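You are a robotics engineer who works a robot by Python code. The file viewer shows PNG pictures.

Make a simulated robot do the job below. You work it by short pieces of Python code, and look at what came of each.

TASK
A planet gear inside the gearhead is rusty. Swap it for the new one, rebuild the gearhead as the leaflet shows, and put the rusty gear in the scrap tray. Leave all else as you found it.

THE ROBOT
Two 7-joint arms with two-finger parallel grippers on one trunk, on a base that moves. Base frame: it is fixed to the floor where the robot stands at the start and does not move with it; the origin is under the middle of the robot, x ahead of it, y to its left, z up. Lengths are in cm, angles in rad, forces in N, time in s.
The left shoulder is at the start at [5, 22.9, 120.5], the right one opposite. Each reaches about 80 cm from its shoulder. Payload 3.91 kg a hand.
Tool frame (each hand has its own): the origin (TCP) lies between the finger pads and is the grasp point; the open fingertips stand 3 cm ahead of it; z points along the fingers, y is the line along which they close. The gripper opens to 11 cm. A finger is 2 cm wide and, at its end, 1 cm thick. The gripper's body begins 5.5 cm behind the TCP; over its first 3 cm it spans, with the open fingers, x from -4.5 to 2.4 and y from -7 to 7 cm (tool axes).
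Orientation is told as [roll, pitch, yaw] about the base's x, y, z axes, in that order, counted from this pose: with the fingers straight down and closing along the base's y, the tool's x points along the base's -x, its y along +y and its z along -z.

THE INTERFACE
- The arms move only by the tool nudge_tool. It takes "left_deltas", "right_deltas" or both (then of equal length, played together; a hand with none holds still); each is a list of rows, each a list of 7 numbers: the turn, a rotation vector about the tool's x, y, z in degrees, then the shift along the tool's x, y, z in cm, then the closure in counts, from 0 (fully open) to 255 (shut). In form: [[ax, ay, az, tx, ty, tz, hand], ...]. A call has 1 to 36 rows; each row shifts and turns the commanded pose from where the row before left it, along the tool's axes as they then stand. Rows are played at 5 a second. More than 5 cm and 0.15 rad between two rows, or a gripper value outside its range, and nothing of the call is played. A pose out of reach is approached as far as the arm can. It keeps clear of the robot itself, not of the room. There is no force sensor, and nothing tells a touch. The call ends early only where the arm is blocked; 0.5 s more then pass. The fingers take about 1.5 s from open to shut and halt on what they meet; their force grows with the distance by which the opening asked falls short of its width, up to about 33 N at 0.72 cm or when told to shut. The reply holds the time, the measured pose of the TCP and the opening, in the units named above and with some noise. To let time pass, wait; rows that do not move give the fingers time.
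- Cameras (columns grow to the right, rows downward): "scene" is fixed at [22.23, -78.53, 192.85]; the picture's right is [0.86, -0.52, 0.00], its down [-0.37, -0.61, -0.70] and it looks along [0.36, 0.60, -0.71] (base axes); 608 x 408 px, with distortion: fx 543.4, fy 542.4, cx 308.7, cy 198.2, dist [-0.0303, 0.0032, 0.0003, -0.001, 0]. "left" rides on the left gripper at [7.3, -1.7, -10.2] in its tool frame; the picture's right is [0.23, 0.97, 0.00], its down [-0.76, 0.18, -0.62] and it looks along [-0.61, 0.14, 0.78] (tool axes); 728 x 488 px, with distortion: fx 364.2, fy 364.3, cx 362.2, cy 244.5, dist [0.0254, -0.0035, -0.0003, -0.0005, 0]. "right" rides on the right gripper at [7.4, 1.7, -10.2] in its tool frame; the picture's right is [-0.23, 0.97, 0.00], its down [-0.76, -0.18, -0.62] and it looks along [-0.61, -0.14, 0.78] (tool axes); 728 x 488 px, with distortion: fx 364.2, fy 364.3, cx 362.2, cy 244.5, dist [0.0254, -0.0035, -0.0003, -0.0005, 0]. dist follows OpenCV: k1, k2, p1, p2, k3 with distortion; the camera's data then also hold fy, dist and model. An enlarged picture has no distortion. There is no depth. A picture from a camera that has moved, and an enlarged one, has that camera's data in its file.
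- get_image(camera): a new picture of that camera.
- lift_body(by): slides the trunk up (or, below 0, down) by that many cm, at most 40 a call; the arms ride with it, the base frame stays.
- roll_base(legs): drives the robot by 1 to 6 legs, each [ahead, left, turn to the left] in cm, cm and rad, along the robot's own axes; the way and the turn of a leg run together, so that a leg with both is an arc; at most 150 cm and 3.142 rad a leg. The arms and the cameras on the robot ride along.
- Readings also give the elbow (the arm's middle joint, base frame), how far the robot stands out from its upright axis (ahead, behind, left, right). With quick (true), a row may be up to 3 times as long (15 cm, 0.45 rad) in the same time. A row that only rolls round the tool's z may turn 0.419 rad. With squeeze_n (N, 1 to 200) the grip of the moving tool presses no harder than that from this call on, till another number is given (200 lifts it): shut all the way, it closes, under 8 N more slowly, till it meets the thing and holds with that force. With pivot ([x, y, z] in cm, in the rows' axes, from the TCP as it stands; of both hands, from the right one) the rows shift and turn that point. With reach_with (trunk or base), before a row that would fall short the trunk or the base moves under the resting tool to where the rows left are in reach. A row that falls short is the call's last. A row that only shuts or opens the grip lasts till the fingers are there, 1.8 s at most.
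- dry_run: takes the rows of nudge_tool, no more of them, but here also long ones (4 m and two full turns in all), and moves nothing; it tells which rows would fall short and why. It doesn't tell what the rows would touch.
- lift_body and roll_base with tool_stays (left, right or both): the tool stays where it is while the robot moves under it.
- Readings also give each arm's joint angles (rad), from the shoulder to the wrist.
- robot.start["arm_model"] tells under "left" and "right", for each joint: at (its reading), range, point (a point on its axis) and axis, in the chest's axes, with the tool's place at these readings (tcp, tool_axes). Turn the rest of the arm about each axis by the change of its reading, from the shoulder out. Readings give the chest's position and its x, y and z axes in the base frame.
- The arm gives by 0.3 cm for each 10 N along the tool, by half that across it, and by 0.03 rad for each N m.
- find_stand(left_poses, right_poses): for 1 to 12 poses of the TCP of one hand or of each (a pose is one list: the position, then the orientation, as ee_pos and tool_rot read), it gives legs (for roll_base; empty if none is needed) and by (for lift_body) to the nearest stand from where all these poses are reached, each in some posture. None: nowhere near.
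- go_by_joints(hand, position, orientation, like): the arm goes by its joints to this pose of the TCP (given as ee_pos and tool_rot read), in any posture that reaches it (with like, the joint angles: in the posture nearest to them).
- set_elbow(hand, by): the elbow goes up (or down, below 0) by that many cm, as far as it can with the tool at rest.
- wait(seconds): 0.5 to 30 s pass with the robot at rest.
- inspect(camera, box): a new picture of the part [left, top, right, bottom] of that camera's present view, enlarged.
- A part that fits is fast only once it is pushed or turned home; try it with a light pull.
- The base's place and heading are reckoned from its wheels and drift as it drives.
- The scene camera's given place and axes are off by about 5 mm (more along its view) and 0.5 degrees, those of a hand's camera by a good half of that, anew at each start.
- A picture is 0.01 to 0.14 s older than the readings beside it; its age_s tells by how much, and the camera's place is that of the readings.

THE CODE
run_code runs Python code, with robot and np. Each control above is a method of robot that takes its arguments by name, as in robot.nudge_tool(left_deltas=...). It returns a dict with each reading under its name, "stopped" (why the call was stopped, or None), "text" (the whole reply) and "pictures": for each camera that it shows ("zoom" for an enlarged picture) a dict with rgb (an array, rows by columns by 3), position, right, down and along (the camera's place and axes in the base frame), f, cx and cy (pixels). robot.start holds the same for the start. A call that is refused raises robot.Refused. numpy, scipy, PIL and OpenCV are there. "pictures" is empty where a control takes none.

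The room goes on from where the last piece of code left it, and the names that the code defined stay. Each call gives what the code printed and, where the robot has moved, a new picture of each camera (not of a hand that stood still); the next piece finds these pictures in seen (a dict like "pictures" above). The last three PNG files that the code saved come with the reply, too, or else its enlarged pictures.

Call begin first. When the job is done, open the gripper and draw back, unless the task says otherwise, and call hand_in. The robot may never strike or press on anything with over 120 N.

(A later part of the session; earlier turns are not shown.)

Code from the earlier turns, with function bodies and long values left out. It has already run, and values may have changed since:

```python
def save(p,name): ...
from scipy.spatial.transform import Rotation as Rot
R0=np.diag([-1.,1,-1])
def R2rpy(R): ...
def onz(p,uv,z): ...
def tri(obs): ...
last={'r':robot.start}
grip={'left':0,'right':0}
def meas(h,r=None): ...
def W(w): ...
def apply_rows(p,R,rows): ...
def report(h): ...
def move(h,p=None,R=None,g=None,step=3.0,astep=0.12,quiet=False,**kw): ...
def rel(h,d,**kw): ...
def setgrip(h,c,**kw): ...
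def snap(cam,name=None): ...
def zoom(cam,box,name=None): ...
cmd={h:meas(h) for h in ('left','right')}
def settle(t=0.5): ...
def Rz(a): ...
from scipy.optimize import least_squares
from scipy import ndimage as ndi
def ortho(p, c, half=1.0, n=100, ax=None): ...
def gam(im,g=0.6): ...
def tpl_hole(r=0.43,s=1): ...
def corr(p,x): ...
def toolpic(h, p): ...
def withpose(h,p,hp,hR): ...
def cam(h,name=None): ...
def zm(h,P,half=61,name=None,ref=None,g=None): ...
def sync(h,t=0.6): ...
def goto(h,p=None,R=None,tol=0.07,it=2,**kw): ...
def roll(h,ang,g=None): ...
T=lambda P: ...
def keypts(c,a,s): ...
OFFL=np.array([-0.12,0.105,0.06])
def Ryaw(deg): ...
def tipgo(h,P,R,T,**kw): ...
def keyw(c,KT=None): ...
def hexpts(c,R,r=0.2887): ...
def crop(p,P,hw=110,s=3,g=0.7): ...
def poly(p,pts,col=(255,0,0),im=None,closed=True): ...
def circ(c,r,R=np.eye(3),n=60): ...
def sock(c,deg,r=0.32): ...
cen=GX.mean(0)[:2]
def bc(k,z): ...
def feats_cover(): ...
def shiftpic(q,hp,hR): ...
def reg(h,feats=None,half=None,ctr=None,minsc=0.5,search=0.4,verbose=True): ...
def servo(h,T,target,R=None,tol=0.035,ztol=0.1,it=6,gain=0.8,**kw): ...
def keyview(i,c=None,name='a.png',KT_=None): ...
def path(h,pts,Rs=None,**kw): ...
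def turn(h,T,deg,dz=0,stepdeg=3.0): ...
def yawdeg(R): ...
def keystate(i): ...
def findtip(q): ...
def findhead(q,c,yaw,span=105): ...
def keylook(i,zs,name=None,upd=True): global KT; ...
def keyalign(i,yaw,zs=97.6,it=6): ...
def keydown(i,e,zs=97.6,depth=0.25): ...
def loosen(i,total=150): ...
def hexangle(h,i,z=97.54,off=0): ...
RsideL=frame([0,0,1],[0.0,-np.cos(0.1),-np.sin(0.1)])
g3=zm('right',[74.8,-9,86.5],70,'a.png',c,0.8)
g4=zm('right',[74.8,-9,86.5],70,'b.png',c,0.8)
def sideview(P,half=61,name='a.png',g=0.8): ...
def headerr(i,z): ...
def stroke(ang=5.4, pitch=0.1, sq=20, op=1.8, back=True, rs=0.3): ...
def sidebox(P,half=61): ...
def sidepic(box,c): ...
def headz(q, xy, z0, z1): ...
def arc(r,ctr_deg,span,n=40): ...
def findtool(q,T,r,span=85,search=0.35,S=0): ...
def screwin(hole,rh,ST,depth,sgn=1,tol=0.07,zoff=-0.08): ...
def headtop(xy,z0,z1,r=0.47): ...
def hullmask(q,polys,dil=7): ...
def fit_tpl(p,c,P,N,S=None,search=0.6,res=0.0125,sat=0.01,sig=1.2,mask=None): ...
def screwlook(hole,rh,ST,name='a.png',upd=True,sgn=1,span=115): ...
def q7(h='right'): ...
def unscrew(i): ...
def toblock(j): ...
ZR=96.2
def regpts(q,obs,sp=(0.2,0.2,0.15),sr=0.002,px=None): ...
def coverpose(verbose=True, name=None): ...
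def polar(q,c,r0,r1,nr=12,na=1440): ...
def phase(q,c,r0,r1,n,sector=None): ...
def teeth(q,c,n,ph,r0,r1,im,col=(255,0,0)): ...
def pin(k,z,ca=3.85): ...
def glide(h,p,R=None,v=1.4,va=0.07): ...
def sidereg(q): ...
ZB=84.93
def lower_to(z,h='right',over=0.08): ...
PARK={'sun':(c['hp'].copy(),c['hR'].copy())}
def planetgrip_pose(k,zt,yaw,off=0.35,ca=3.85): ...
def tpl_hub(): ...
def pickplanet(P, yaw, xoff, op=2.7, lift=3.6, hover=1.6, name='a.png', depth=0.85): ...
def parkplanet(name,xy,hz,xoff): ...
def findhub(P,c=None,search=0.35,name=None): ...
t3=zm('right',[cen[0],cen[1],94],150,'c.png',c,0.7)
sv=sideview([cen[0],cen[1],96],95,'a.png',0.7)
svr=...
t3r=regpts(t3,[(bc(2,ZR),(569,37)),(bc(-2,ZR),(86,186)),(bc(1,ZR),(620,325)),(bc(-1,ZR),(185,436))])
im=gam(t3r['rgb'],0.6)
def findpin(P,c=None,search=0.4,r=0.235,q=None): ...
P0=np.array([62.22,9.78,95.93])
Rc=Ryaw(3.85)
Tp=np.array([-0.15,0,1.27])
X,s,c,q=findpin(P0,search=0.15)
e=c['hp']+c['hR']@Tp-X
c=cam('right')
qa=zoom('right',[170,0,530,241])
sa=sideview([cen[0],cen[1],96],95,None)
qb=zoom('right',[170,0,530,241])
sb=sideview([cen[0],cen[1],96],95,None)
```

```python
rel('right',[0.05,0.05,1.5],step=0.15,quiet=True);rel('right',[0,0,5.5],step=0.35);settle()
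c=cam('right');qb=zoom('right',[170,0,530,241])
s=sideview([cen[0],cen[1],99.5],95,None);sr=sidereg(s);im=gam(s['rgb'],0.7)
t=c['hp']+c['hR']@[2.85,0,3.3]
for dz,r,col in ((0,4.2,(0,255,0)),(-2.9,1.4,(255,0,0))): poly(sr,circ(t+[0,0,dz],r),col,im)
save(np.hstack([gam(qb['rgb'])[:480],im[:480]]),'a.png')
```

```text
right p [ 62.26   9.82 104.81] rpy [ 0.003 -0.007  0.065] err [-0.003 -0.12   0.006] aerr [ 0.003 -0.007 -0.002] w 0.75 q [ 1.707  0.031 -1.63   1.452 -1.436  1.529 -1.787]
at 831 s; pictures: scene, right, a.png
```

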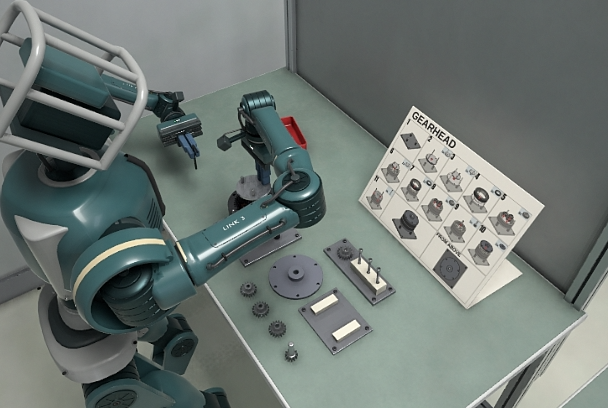

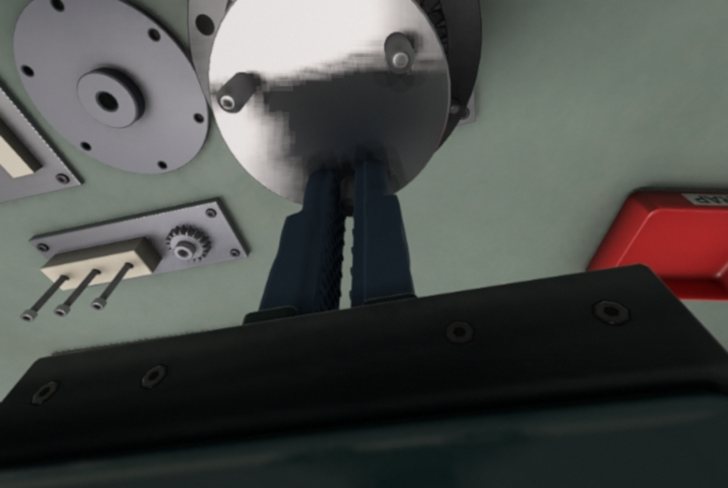

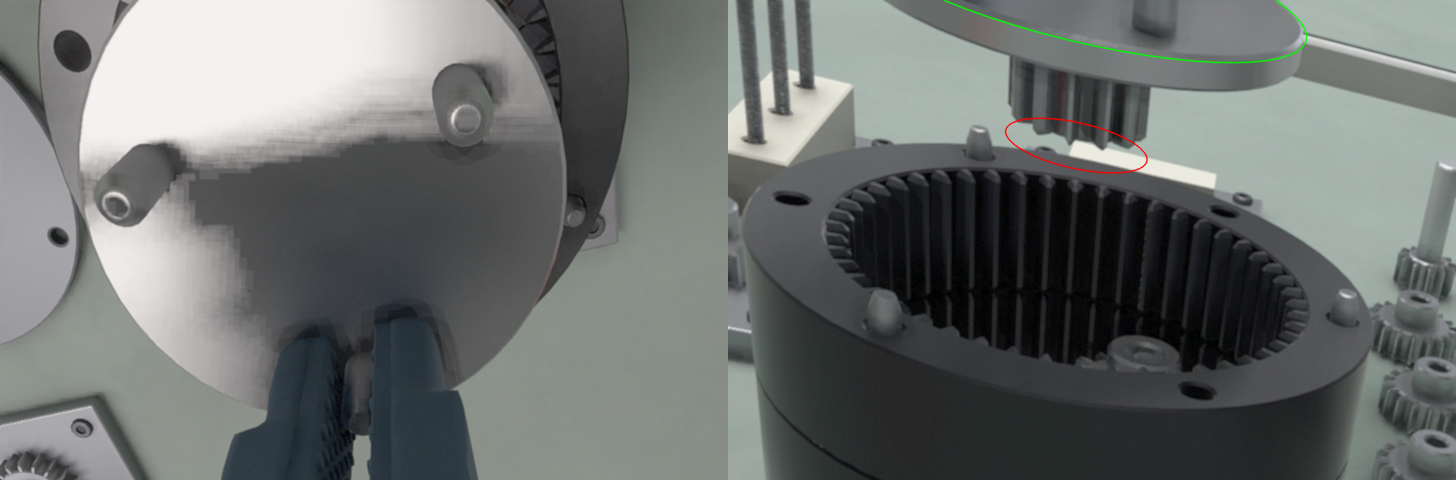

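```python
glide('right',[76,1.0,104.5],v=1.0);glide('right',[76,1.0,93.5],v=1.0)
settle();c=cam('right');print(c['hp']);qa=zoom('right',[170,0,530,241])
z0=c['hp'][2];rel('right',[0,0,91.4-z0],step=0.4,quiet=True);settle()
def flowsig(h='right',box=[170,0,530,241]): return zoom(h,box)
prev=None
for k in range(6):
    c=cam('right');q=zoom('right',[200,10,440,171]);qt=withpose('right',q,np.zeros(3),R0)
    X1,s1=fit_tpl(qt,R0@np.array([4.35,2.6,1.35]),*tpl_hole(0.235,0),search=0.5,res=0.01);X2,s2=fit_tpl(qt,R0@np.array([4.35,-2.6,1.35]),*tpl_hole(0.235,0),search=0.5,res=0.01)
    print(round(cmd['right'][0][2],2),c['hp'],X1,X2,round(s1,2),round(s2,2))
    if k<5: rel('right',[0,0,-0.1],quiet=True);settle()
save(gam(q['rgb']),'a.png')
```

```text
[75.929  0.802 93.403]
91.5 [75.964  0.773 91.407] [-4.348  2.6   -1.35 ] [-4.364 -2.574 -1.35 ] 0.66 0.77
91.4 [76.003  0.774 91.346] [-4.347  2.6   -1.35 ] [-4.364 -2.572 -1.35 ] 0.66 0.77
91.3 [75.983  0.754 91.318] [-4.342  2.596 -1.35 ] [-4.364 -2.572 -1.35 ] 0.66 0.77
91.2 [75.943  0.722 91.124] [-4.344  2.596 -1.35 ] [-4.405 -2.594 -1.35 ] 0.66 0.77
91.1 [75.888  0.803 91.034] [-4.343  2.595 -1.35 ] [-4.365 -2.572 -1.35 ] 0.67 0.77
91.0 [75.915  0.851 90.909] [-4.345  2.596 -1.35 ] [-4.406 -2.594 -1.35 ] 0.67 0.77
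at 848 s; pictures: scene, right, a.png
```

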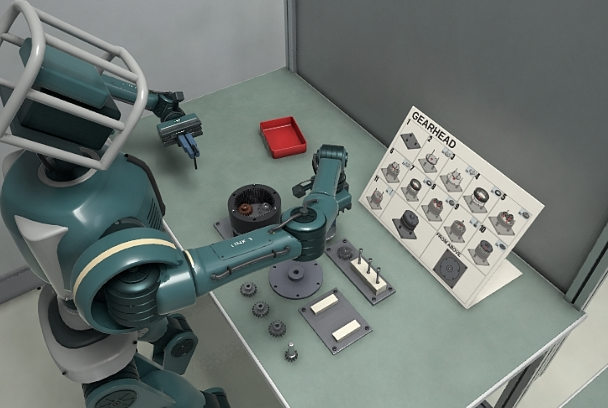

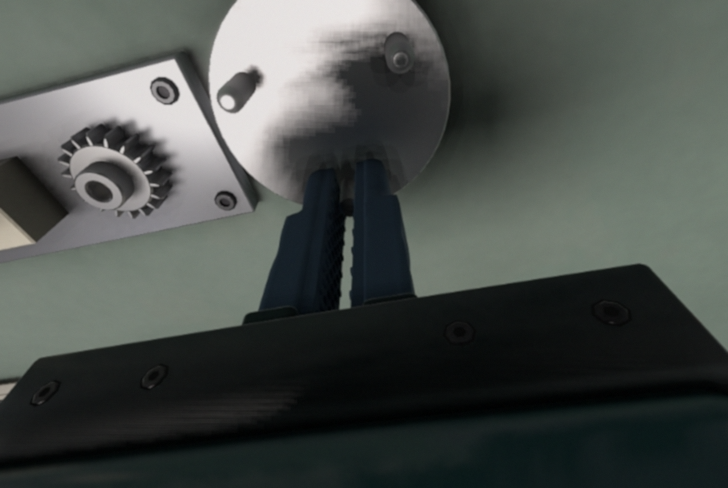

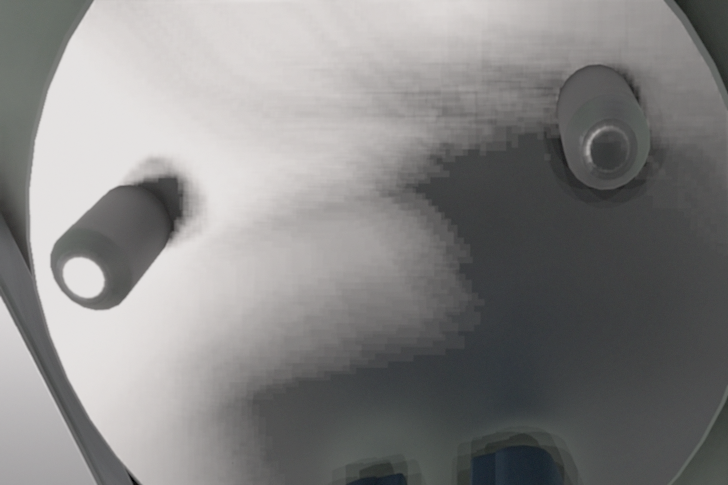

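```python
for k in range(3):
    rel('right',[0,0,-0.1],quiet=True);settle()
    c=cam('right');q=zoom('right',[200,10,440,171]);qt=withpose('right',q,np.zeros(3),R0)
    X1,s1=fit_tpl(qt,R0@np.array([4.35,2.6,1.35]),*tpl_hole(0.235,0),search=0.5,res=0.01)
    print(round(cmd['right'][0][2],2),c['hp'],R2rpy(c['hR']),X1,round(s1,2))
    if abs(X1[0]+4.345)>0.015: break
save(gam(q['rgb']),'a.png')
```

```text
90.9 [75.948  0.85  90.907] [ 0.002 -0.006  0.066] [-4.349  2.601 -1.35 ] 0.66
90.8 [76.006  0.85  90.884] [ 0.002 -0.004  0.065] [-4.349  2.602 -1.35 ] 0.66
90.7 [76.05  0.85 90.89] [ 0.    -0.002  0.066] [-4.344  2.596 -1.35 ] 0.67
at 850 s; pictures: scene, a.png
```

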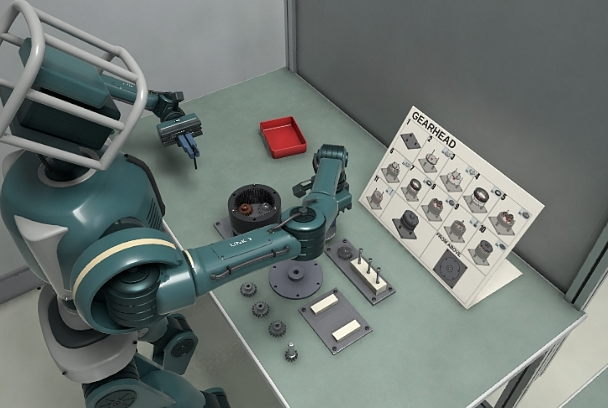

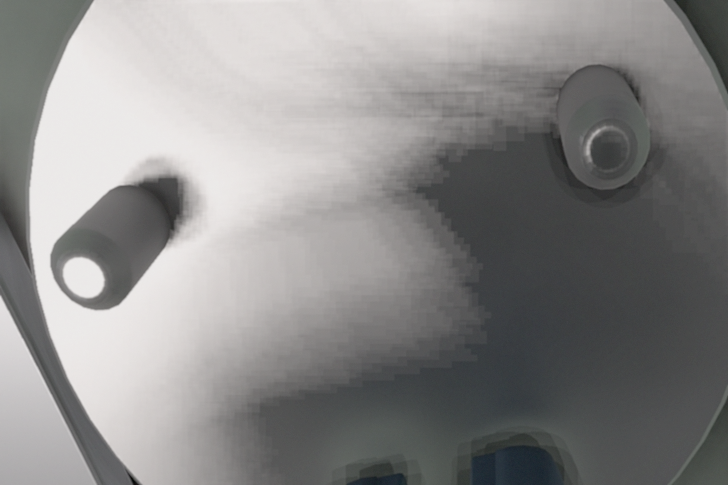

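```python
rel('right',[0,0,0.12],quiet=True);settle();c=cam('right');PARK['car']=(c['hp'].copy(),c['hR'].copy())
setgrip('right',W(2.0));settle();rel('right',[0,0,3.5],step=0.5,quiet=True);settle();snap('right','b.png')
rel('right',[0,0,11],quiet=True);setgrip('right',0)
c=goto('right',[cen[0]+1.0,cen[1],103.5],[0,0.3,0],it=0)
t4=zm('right',[cen[0],cen[1],93.5],170,'a.png',c,0.6)
```

```text
right width 1.94
right width 11.0
right at [ 60.224   9.392 103.37 ] rpy [-0.002  0.293 -0.003] e [-0.001 -0.23  -0.13 ] ea [-0.002 -0.007 -0.002] w 11.0 q7 -1.829
at 860 s; pictures: scene, right, b.png, a.png
```

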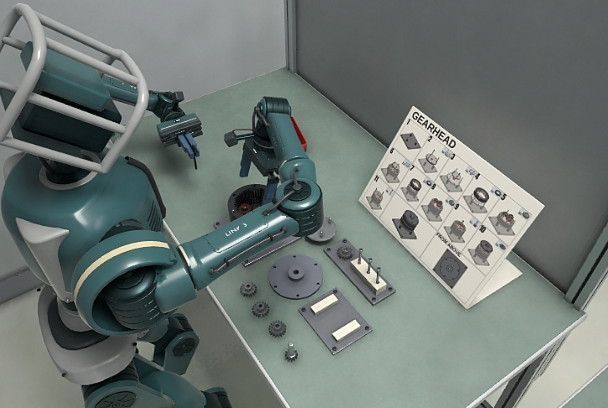

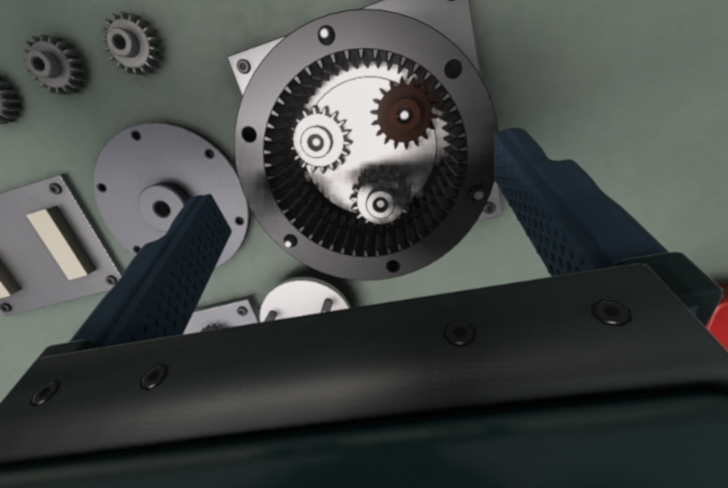

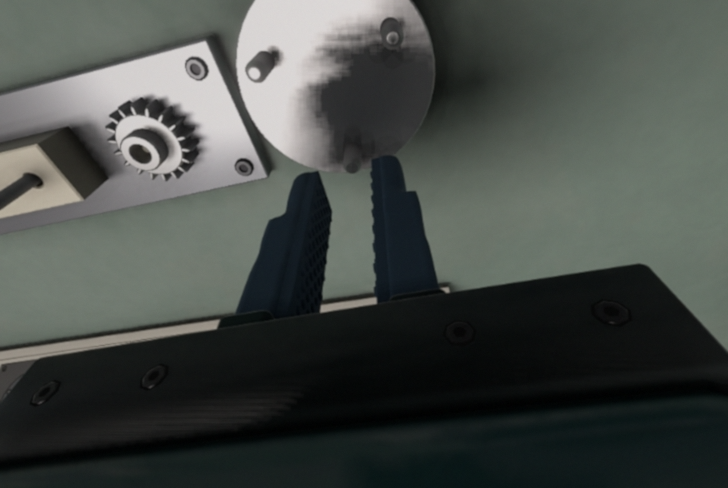

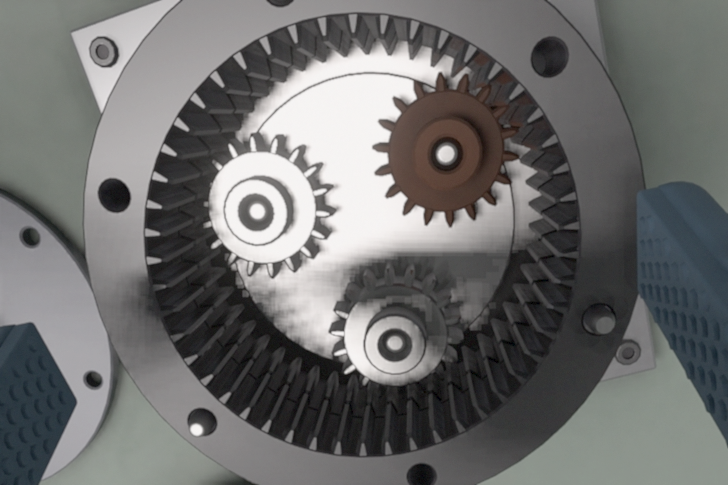

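```python
t4r=regpts(t4,[(bc(2,ZR),(550,57)),(bc(-2,ZR),(114,195)),(bc(1,ZR),(598,319)),(bc(-1,ZR),(202,422))])
LOW=[]
for k,uv in enumerate([(395,342),(446,153),(257,211)]):
    X=onz(t4r,uv,93.08);d=X[:2]-cen;LOW.append(X);print(k,X,np.hypot(*d),np.degrees(np.arctan2(d[1],d[0])),phase(t4r,np.r_[X[:2],92.25],1.6,1.85,18,(3.85+120*k+180,100)))
setgrip('right',W(2.3));print(last['r']['right_gripper_width'])
q=toolpic('right',zoom('right',[230,140,470,320]))
im=ortho(q,[1.0,0,0],3.5,700,ax=(np.array([0,1.,0]),np.array([0,0,-1.])));im=gam(im,0.5)
for k in range(-3,4):
    im[int(350-k*100),::4]=(255,0,0);im[::4,int(350+k*100)]=(255,0,0)
save(im,'a.png')
```

```text
regpts [ 0.016 -0.026 -0.083] [ 0.    -0.     0.001] rms 0.49
0 [62.203  9.814 93.08 ] 2.9833052042764083 3.688209623257131 (np.float64(17.952701643512228), np.float64(0.11505148579752486))
1 [57.553 12.097 93.08 ] 2.9867491291324098 124.05445328703716 (np.float64(4.215917646905829), np.float64(0.42962967558559745))
2 [57.915  6.909 93.08 ] 3.012621528961751 -115.77700331505002 (np.float64(10.393304387676872), np.float64(0.14149479864278866))
right width 2.33
2.33
at 861 s; pictures: scene, right, a.png
```

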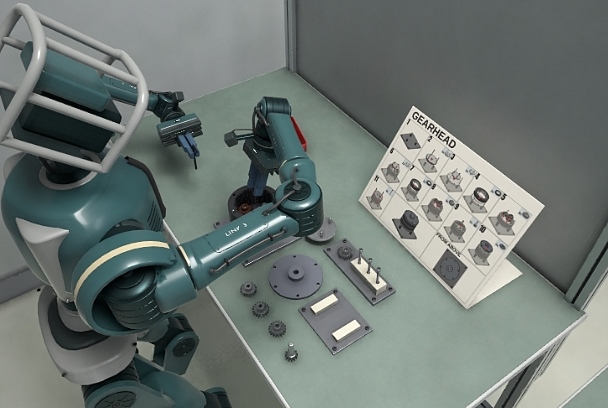

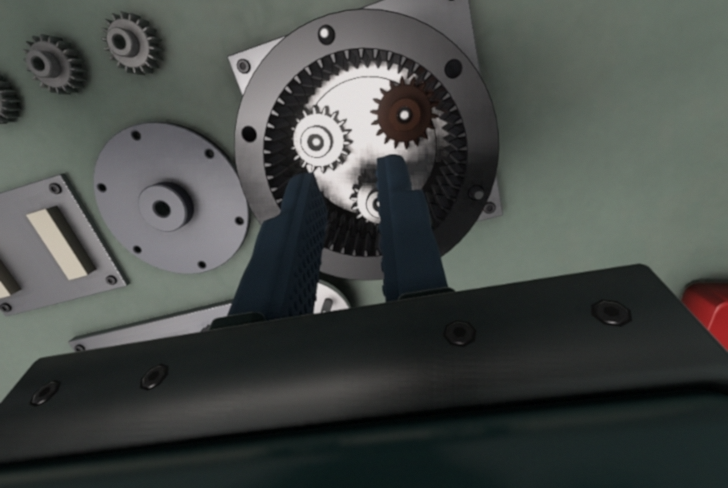

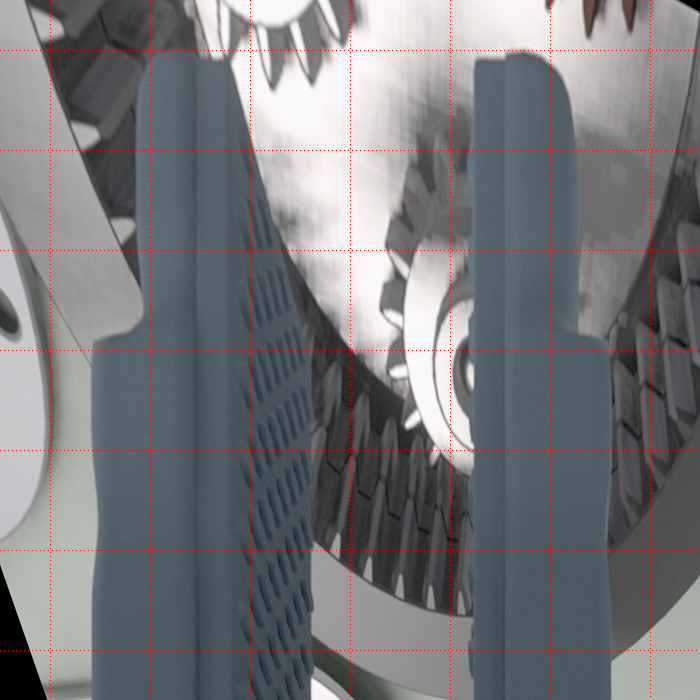

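```python
YL=124.0
move('right',[cen[0],cen[1],106],[0,0,0],quiet=True);roll('right',np.radians(360-YL))
PR=np.r_[LOW[1][:2],93.2];Tl=np.array([-0.5,0,2.15])
c=tipgo('right',PR+[0,0,4.6],Ryaw(YL),Tl,it=2)
def ringfeats(): return [(bc(k,ZR),tpl_hole(0.36,1)) for k in (0,2,-2)]
def lowlook(name='a.png'):
    X,s,c,q=findhub(PR,search=0.25);e=c['hp']+c['hR']@Tl-X;print('  hub',X-PR,round(s,2),'err',e,'rp',R2rpy(c['hR']))
    im=gam(q['rgb'],0.5);poly(q,circ(X,0.46),im=im);poly(q,circ(X,0.8),im=im)
    save(np.hstack([im,gam(sideview([58,11,96.5],80,None)['rgb'],0.7)]),name);return e
e=lowlook()
rel('right',[-e[0],-e[1],-2.2],step=0.4,quiet=True);settle();e=lowlook('b.png')
```

```text
right at [57.897 11.657 99.945] rpy [-0.001  0.003  2.164] e [ 0.064 -0.025 -0.005] ea [-0.002 -0.003 -0.   ] w 2.33 q7 2.464
  hub [-0.069  0.048  0.   ] 0.53 err [ 0.139 -0.077  4.594] rp [-0.001  0.003  2.164]
  hub [-0.079  0.098  0.   ] 0.56 err [0.059 0.067 2.307] rp [-0.     0.004  2.164]
at 869 s; pictures: scene, right, a.png, b.png
```

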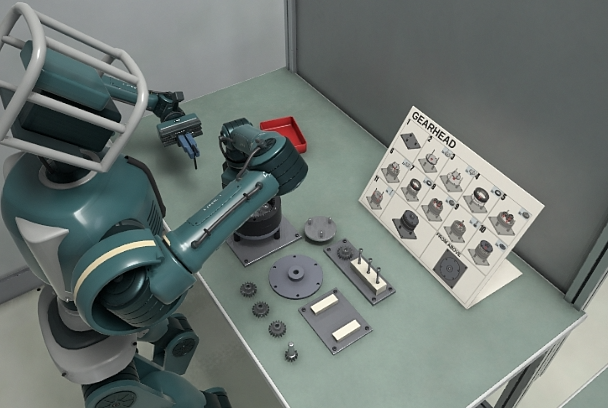

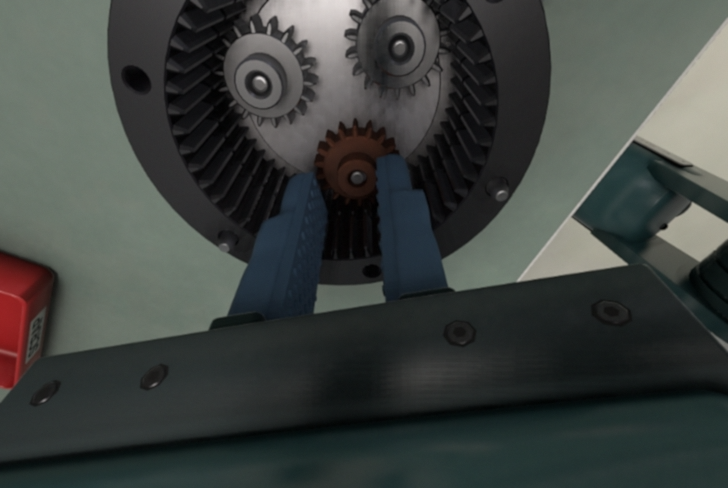

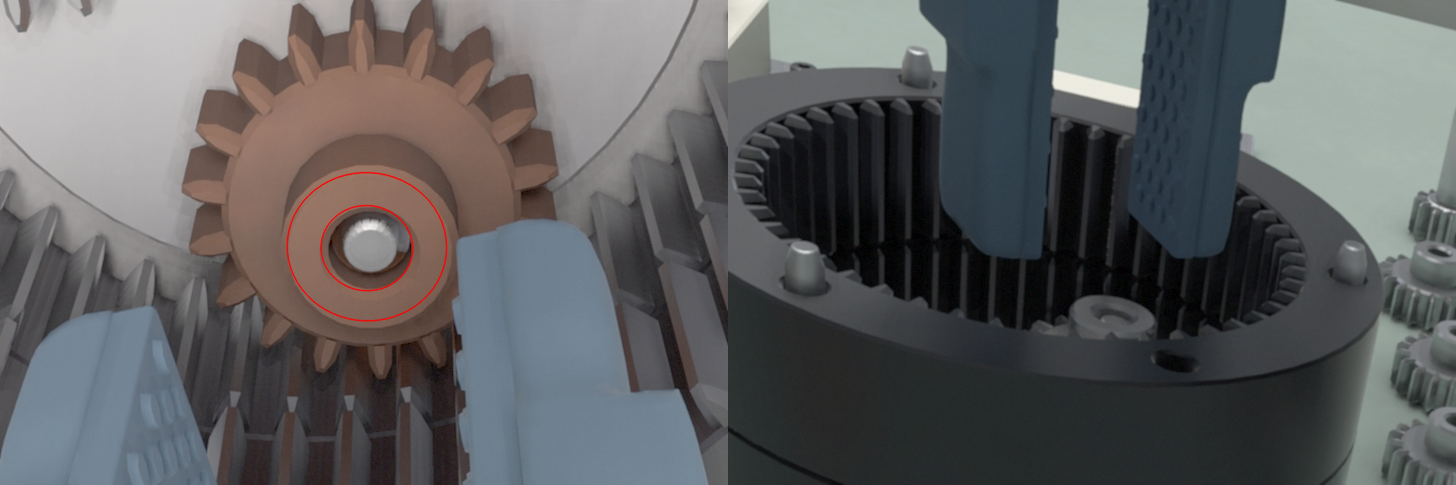

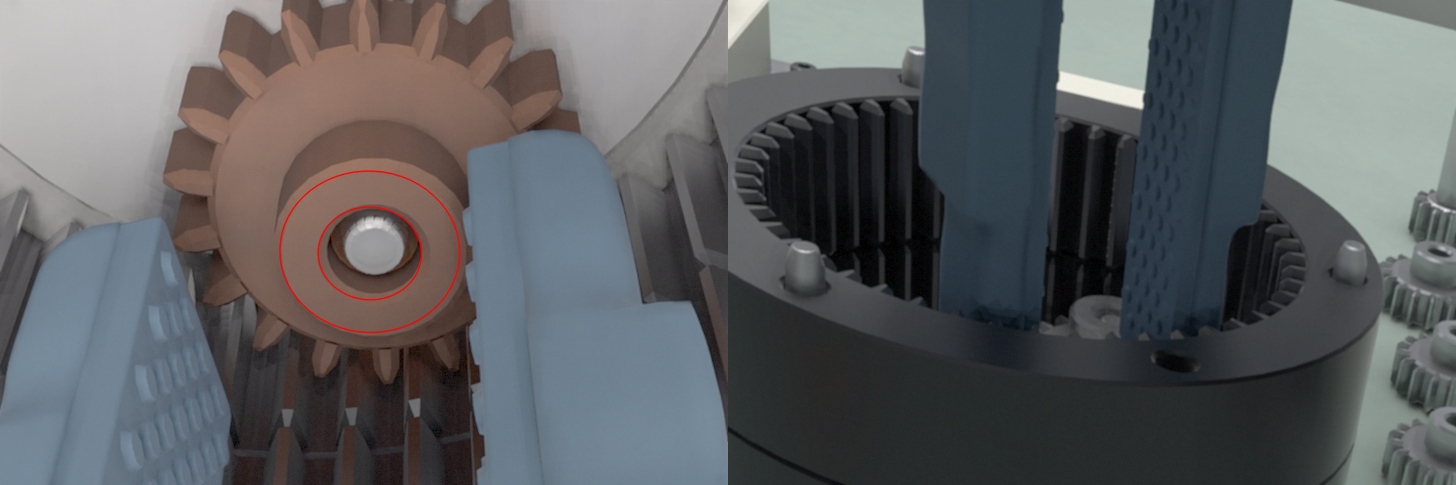

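```python
rel('right',[-e[0],-e[1],-1.2],step=0.25,quiet=True);settle();e=lowlook()
if np.hypot(*e[:2])<0.14:
    rel('right',[-0.6*e[0],-0.6*e[1],-e[2]],step=0.2,quiet=True);settle();e=lowlook()
    if e[2]<0.17:
        setgrip('right',255);settle();c=cam('right');hzr=c['hp'][2]-93.2;print(c['hp'],hzr)
        rel('right',[0,0,2.2],step=0.15,quiet=True);settle();print(cam('right')['hp'],last['r']['right_gripper_width'])
        snap('right','b.png')
```

```text
hub [-0.036  0.113  0.   ] 0.54 err [-0.02   0.109  0.96 ] rp [-0.001  0.003  2.164]
  hub [-0.065  0.145  0.   ] 0.55 err [ 0.013 -0.145  0.34 ] rp [-0.001  0.003  2.163]
at 873 s; pictures: scene, right, a.png
```

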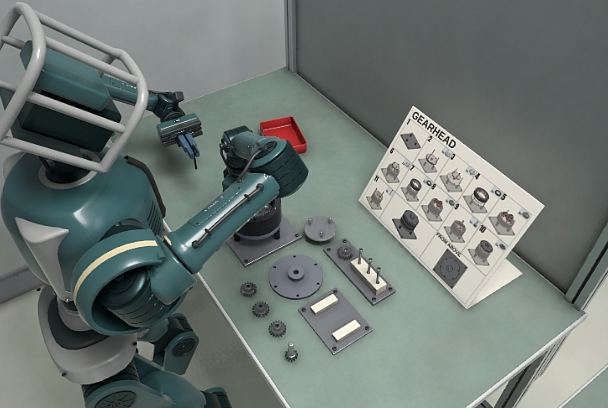

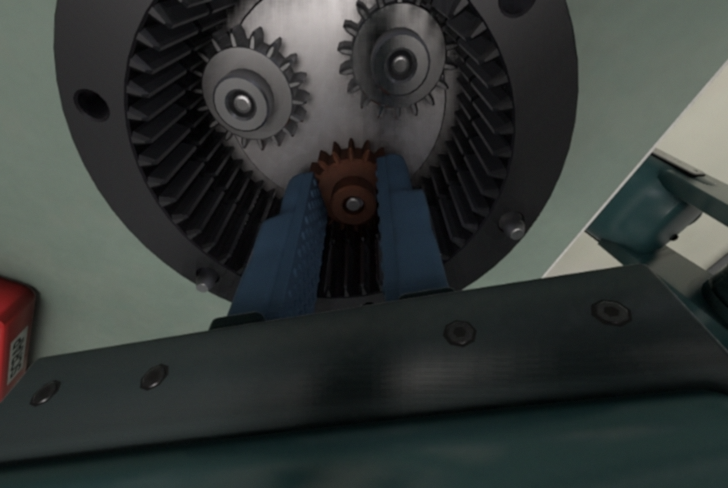

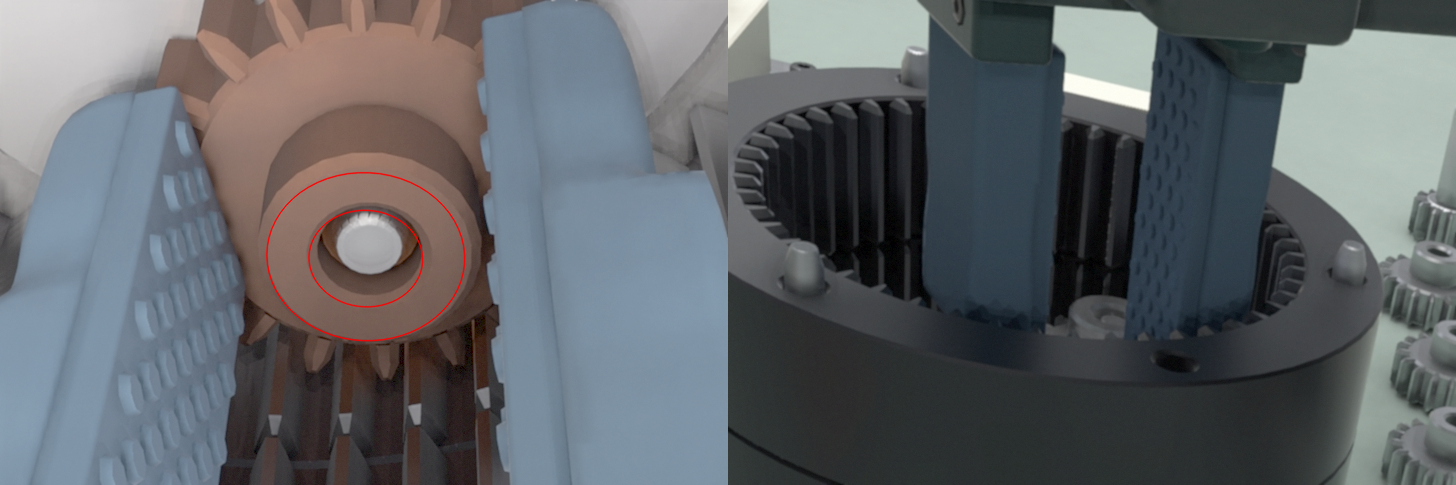

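```python
print(cmd['right'][0])
rel('right',[0,0.04,-0.28],step=0.1,quiet=True);settle();e=lowlook()
if e[2]<0.22:
    setgrip('right',255);settle();c=cam('right');hzr=c['hp'][2]-93.2;print(c['hp'],hzr)
    rel('right',[0,0,2.2],step=0.15,quiet=True);settle();print(cam('right')['hp'],last['r']['right_gripper_width'])
```

```text
[57.646 11.627 95.59 ]
  hub [-0.07  0.17  0.  ] 0.52 err [ 0.022 -0.159  0.339] rp [-0.003  0.004  2.163]
at 874 s; pictures: scene, a.png
```

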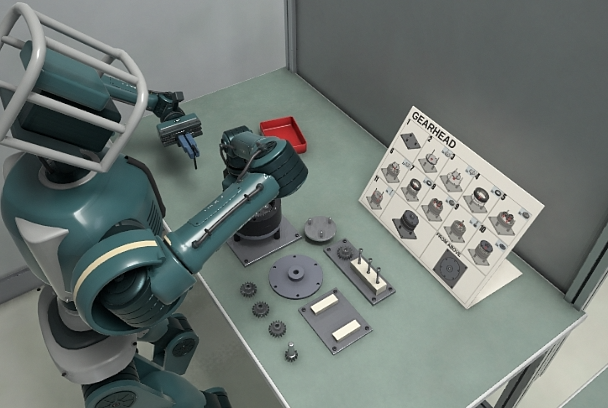

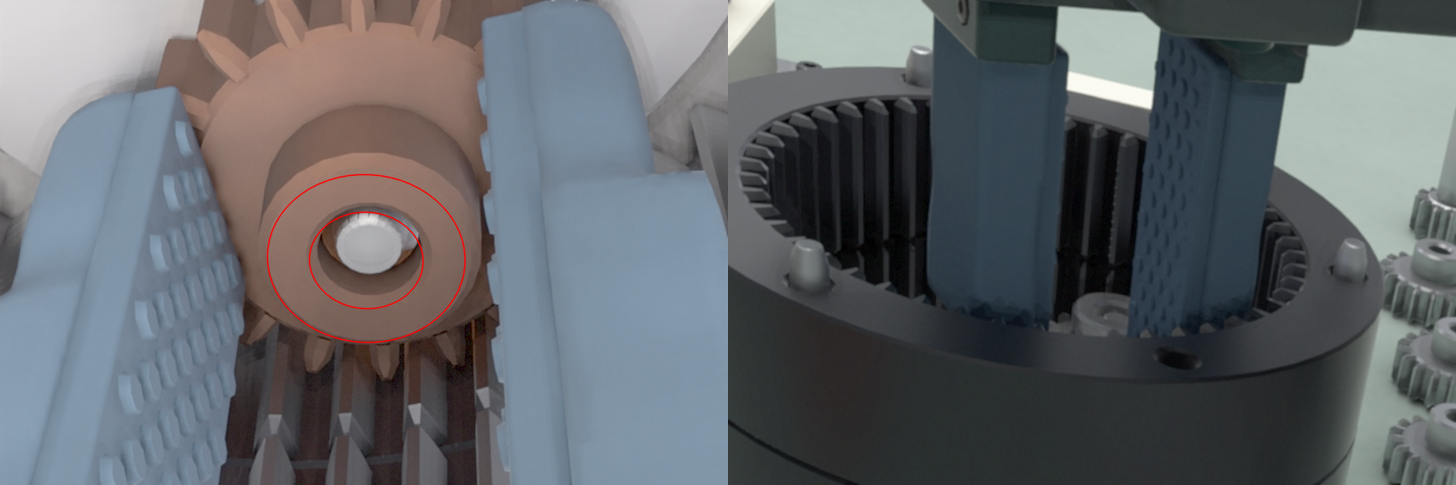

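```python
rel('right',[0,-0.04,0.48],step=0.2,quiet=True);settle()
PR[2]=93.47;e=lowlook()
setgrip('right',255);settle();c=cam('right');hzr=c['hp'][2]-PR[2];print(c['hp'],hzr)
rel('right',[0,0,2.2],step=0.15,quiet=True);settle();print(cam('right')['hp'],last['r']['right_gripper_width'])
```

```text
hub [0.02  0.012 0.   ] 0.62 err [-0.029  0.102  0.112] rp [-0.002  0.002  2.163]
right width 1.6
[57.784 11.729 95.699] 2.2288854298000444
[57.763 11.763 97.931] 1.59
at 881 s; pictures: scene, right, a.png
```

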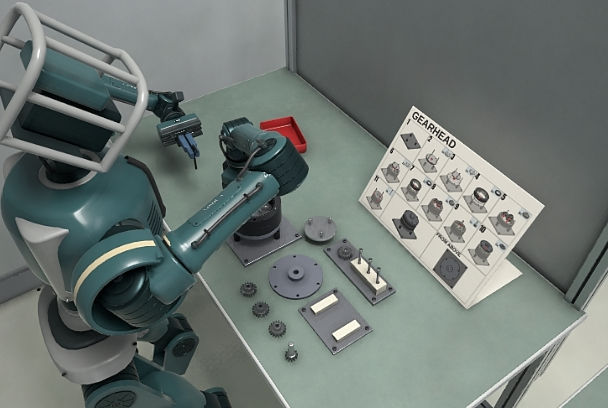

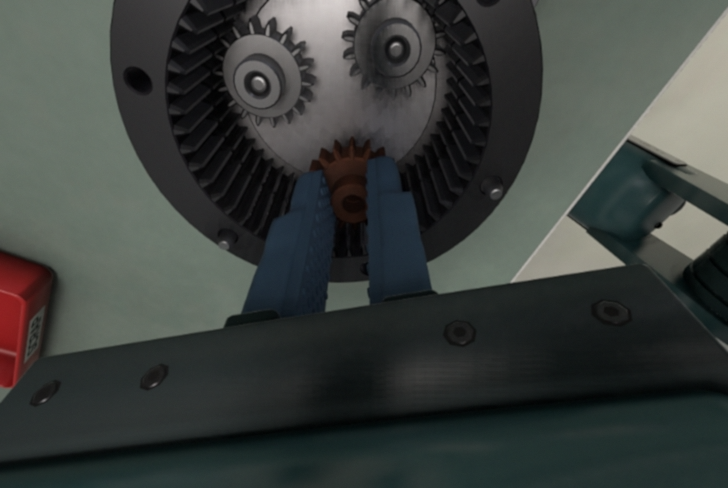

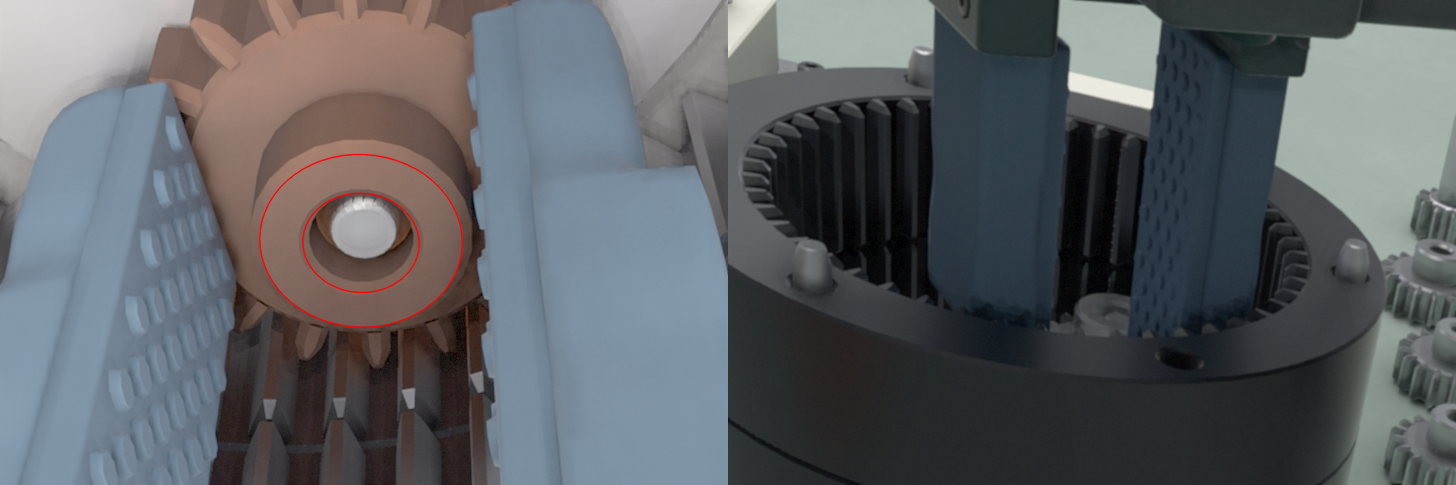

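```python
RUSTPOSE=(c['hp'].copy(),c['hR'].copy())
def inhand(hz,xoff,name=None,ph=True):
    q=zoom('right',[275,125,425,226]);qt=withpose('right',q,np.zeros(3),R0)
    X,s=fit_tpl(qt,R0@np.array([xoff,0,hz]),*tpl_hub(),search=0.3,res=0.01,sig=1.5,sat=0.005)
    im=gam(q['rgb'],0.5);poly(qt,circ(X,0.46),im=im);poly(qt,circ(X,0.8),im=im)
    o=gam(ortho(qt,X+[0,0,-0.92],2.3,485),0.5)
    if name: save(np.hstack([im[:485],o]),name)
    return R0@X,s,qt
Tr,s,qrust=inhand(hzr,-0.5,'a.png');print(Tr,s)
rel('right',[0,0,5.2],step=0.3,quiet=True)
goto('left',[50,42,102],RsideL,it=0)
glide('right',cmd['right'][0],Rz(np.radians(146))@cmd['right'][1],va=0.1);print(yawdeg(cmd['right'][1]),q7())
glide('right',[60,24,103]);glide('right',[60,24,92])
c=lower_to(ZB+2.1+hzr);PARK['rust']=c['hp']+c['hR']@Tr
setgrip('right',W(2.8));rel('right',[0,0,3],step=1,quiet=True);X,s,c,q=findhub(PARK['rust']);print(X,s);PARK['rust']=X;snap('right','b.png')
rel('right',[0,0,13],quiet=True)
```

```text
[-0.378 -0.008  2.229] 0.5416580438613892
left at [ 50.141  42.165 101.994] rpy [0.037 1.47  1.605] e [ 0.141  0.165 -0.006] ea [ 0.001  0.004 -0.003] w 0.38 q7 -2.138
-90.0 -0.024
  placed at [60.049 22.209 89.373] yaw -91.2 w 1.59
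right width 2.81
[60.057 21.778 87.142] 0.6778688430786133
at 910 s; pictures: scene, right, left, a.png, b.png
```

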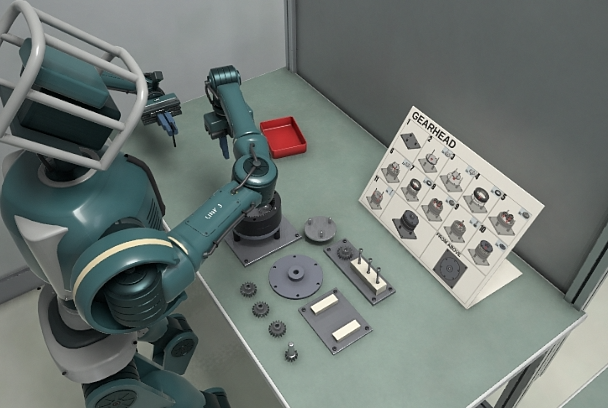

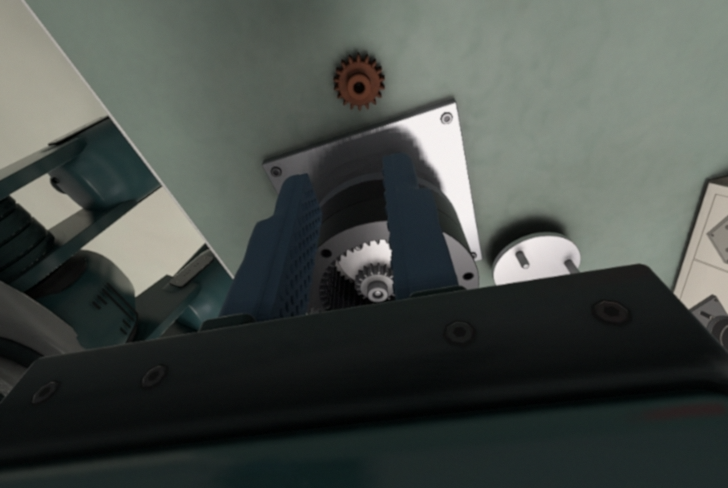

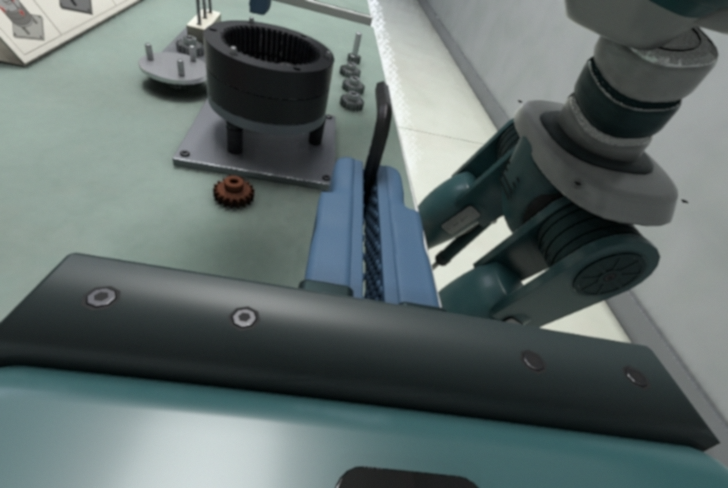

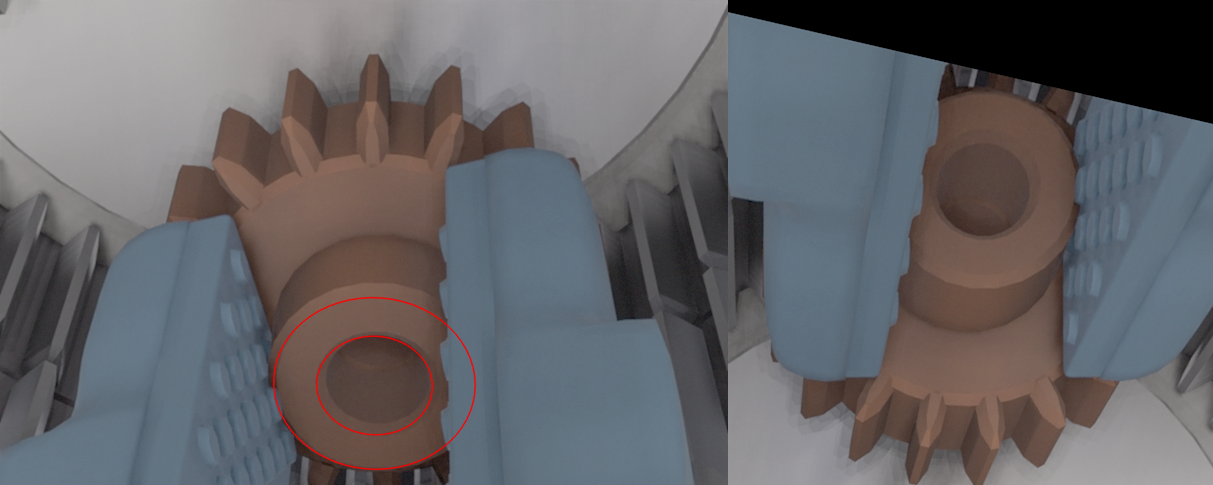

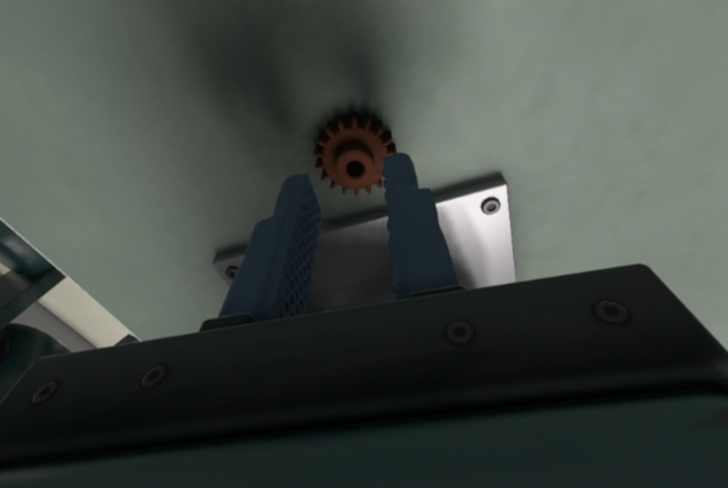

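```python
report('right');print(last['r']['text'][:300])
def play(h,rows,**kw):
    for i in range(0,len(rows),36):
        ch=[[float(x) for x in w[:6]]+[int(w[6])] for w in rows[i:i+36]]
        r=robot.nudge_tool(**{h+'_deltas':ch},**kw); last['r']=r
        cmd[h]=apply_rows(*cmd[h],ch); grip[h]=ch[-1][6]
        p,R=meas(h);dev=np.linalg.norm(p-cmd[h][0]);adev=Rot.from_matrix(R@cmd[h][1].T).magnitude()
        if r['stopped'] or dev>0.9 or adev>0.06:
            print('STOPPED/SHORT',r['stopped'],dev,adev,'|',r['text'][:200]); cmd[h]=meas(h); return False
    return True
sync('right')
c=goto('right',[cen[0],cen[1],106],Ryaw(-90),it=0)
goto('left',[52,32,100.5],RsideL,it=0)
setgrip('right',0)
c=goto('right',[cen[0]+1.0,cen[1],103.5],[0,0.3,0],it=1)
t5=zm('right',[cen[0],cen[1],93.5],170,'a.png',c,0.6)
```

```text
right p [ 59.86  22.18 105.38] rpy [ 0.003  0.005 -1.591] err [-0.14  -1.82   7.723] aerr [ 0.005 -0.003 -0.02 ] w 2.81 q [ 1.534 -0.398 -1.379  1.004 -1.714  1.719 -0.157]
time: 910.3
left_ee_pos: [50.17, 42.07, 102.03]
left_tool_rot: [0.01, 1.47, 1.578]
left_gripper_width: 0.38
left_joint angles: [1.164, 1.602, -1.733, 1.508, -0.096, 1.618, -2.145]
left_elbow: [25.29, 55.99, 119.85]
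right_ee_pos: [59.86, 22.18, 105.38]
right_tool_rot: [0.003, 0.005, -1.591]
right_gri
right at [ 59.153   9.644 105.966] rpy [ 0.003 -0.001 -1.573] e [-0.073  0.022 -0.034] ea [-0.001 -0.003 -0.003] w 2.81 q7 -0.038
left at [ 52.039  31.934 100.609] rpy [0.013 1.469 1.58 ] e [ 0.039 -0.066  0.109] ea [ 0.001  0.001 -0.004] w 0.38 q7 -2.136
right width 10.95
right at [ 60.124   9.59  103.487] rpy [-0.003  0.3   -0.003] e [-0.101 -0.032 -0.013] ea [-0.003 -0.    -0.002] w 10.95 q7 -1.796
at 921 s; pictures: scene, right, left, a.png
```

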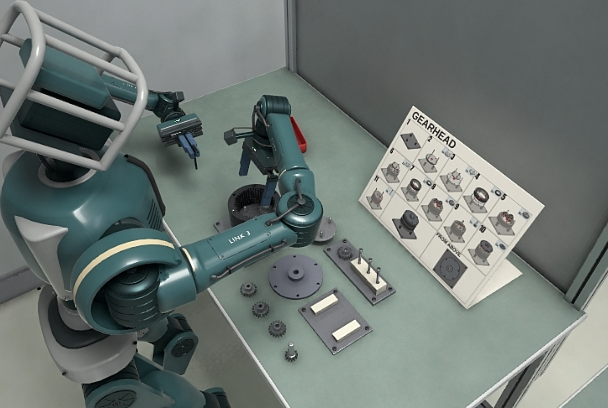

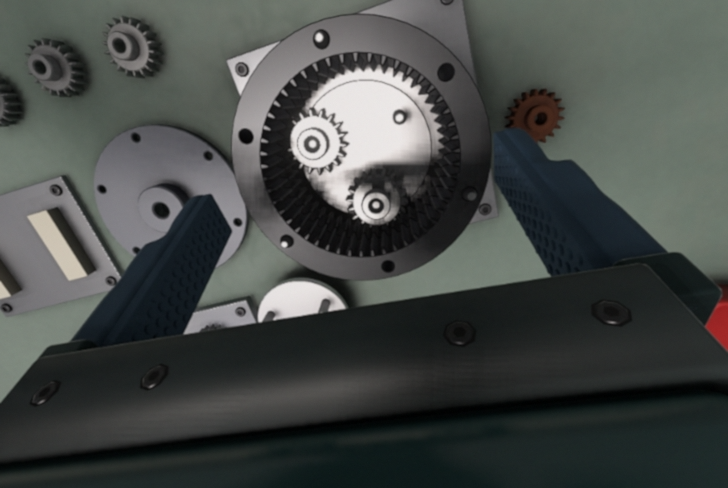

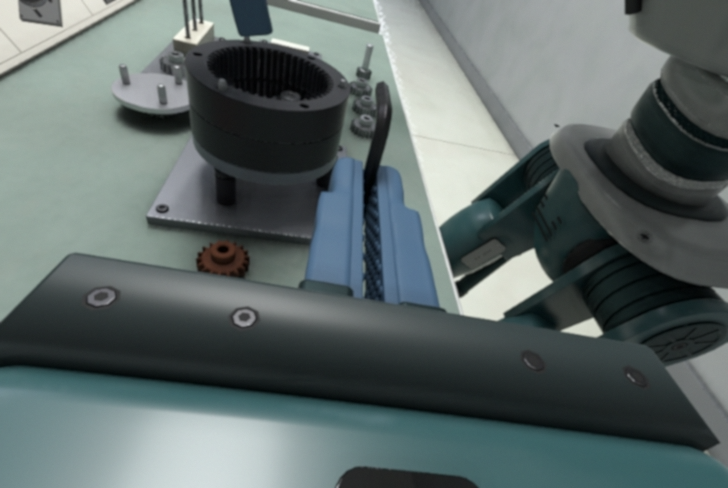

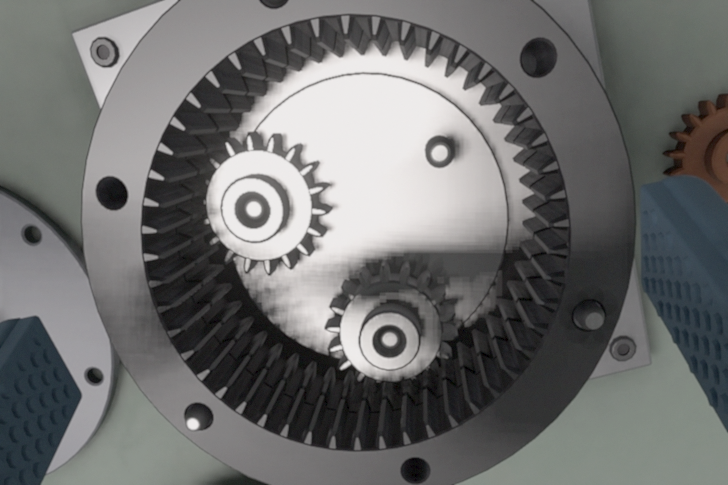

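```python
def ridgephase(q,c,n=18,r0=1.6,r1=1.85,w0=0.062,w1=0.045,sector=None,mask=None,plot=False):
    nr=10;na=2880;im,a=polar(q,c,r0,r1,nr,na);g=np.log(im.astype(float).mean(2)+8)
    d=ndi.gaussian_filter1d(g,2.5,axis=1,order=1,mode='wrap');u=d/(np.abs(d)+0.004)
    if sector is not None: u=u*(np.cos(a-np.radians(sector[0]))>np.cos(np.radians(sector[1])))
    if mask is not None:
        qm=dict(q);qm['rgb']=mask;u=u*(polar(qm,c,r0,r1,nr,na)[0]==0)
    r=np.linspace(r0,r1,nr);w=np.linspace(w0,w1,nr)/r/(2*np.pi)*na;per=na//n
    S=np.zeros(na)
    A=np.mean([np.roll(u[i],int(round(w[i]))) for i in range(nr)],0);B=np.mean([np.roll(u[i],-int(round(w[i]))) for i in range(nr)],0)
    S=np.abs(A)+np.abs(B)+0.7*np.abs(A-B)
    S=ndi.gaussian_filter1d(S.reshape(n,per).mean(0),1.5,mode='wrap');k=S.argmax()
    return k*360/na,round(float(S[k]/(S.mean()+1e-9)),2)
NG=np.array([74.46,-8.915,88.0])
ims=[]
for q in (g3,g4):
    X,s=fit_tpl(q,NG,*tpl_hub(),search=0.3,res=0.01,sat=0.005);Xd,s2=fit_tpl(q,np.r_[NG[:2],87.05],*tpl_hole(1.5,0),search=0.3,res=0.01,sat=0.005)
    ph=ridgephase(q,Xd);print(X,Xd,ph);ims.append(teeth(q,Xd,18,ph[0],1.2,1.7,gam(q['rgb'])))
save(np.hstack(ims),'a.png')
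t5r=regpts(t5,[(bc(2,ZR),(539,57)),(bc(-2,ZR),(112,193)),(bc(1,ZR),(589,315)),(bc(-1,ZR),(198,418)),(bc(0,ZR),(415,470))])
LOW=[];im=gam(t5r['rgb'],0.6)
for k,uv in enumerate([(389,338),(439,152),(254,208)]):
    X=onz(t5r,uv,93.35);d=X[:2]-cen;LOW.append(X);ph=ridgephase(t5r,np.r_[X[:2],92.55],sector=(3.85+120*k+180,110))
    print(k,X,np.hypot(*d),np.degrees(np.arctan2(d[1],d[0])),ph)
    if k!=1: teeth(t5r,np.r_[X[:2],92.55],18,ph[0],1.2,1.7,im)
save(im,'b.png')
qq=qrust;ph=ridgephase(qq,R0@Tr+[0,0,-0.92],sector=(180,40));print('rusty in hand',ph)
```

```text
[74.435 -8.99  88.   ] [74.472 -9.031 87.05 ] (np.float64(14.0), 2.45)
[74.464 -8.92  88.   ] [74.514 -8.914 87.05 ] (np.float64(13.875), 2.29)
  regpts [0.111 0.058 0.015] [ 0. -0.  0.] rms 0.99
0 [62.123  9.802 93.35 ] 2.902847174929987 3.5522565967670148 (np.float64(13.5), 1.29)
1 [57.547 12.073 93.35 ] 2.970529656410339 124.40081634936237 (np.float64(15.25), 1.23)
2 [57.882  6.984 93.35 ] 2.9604100030064364 -116.97814713118045 (np.float64(12.625), 1.8)
rusty in hand (np.float64(7.375), 1.72)
at 921 s; pictures: a.png, b.png
```

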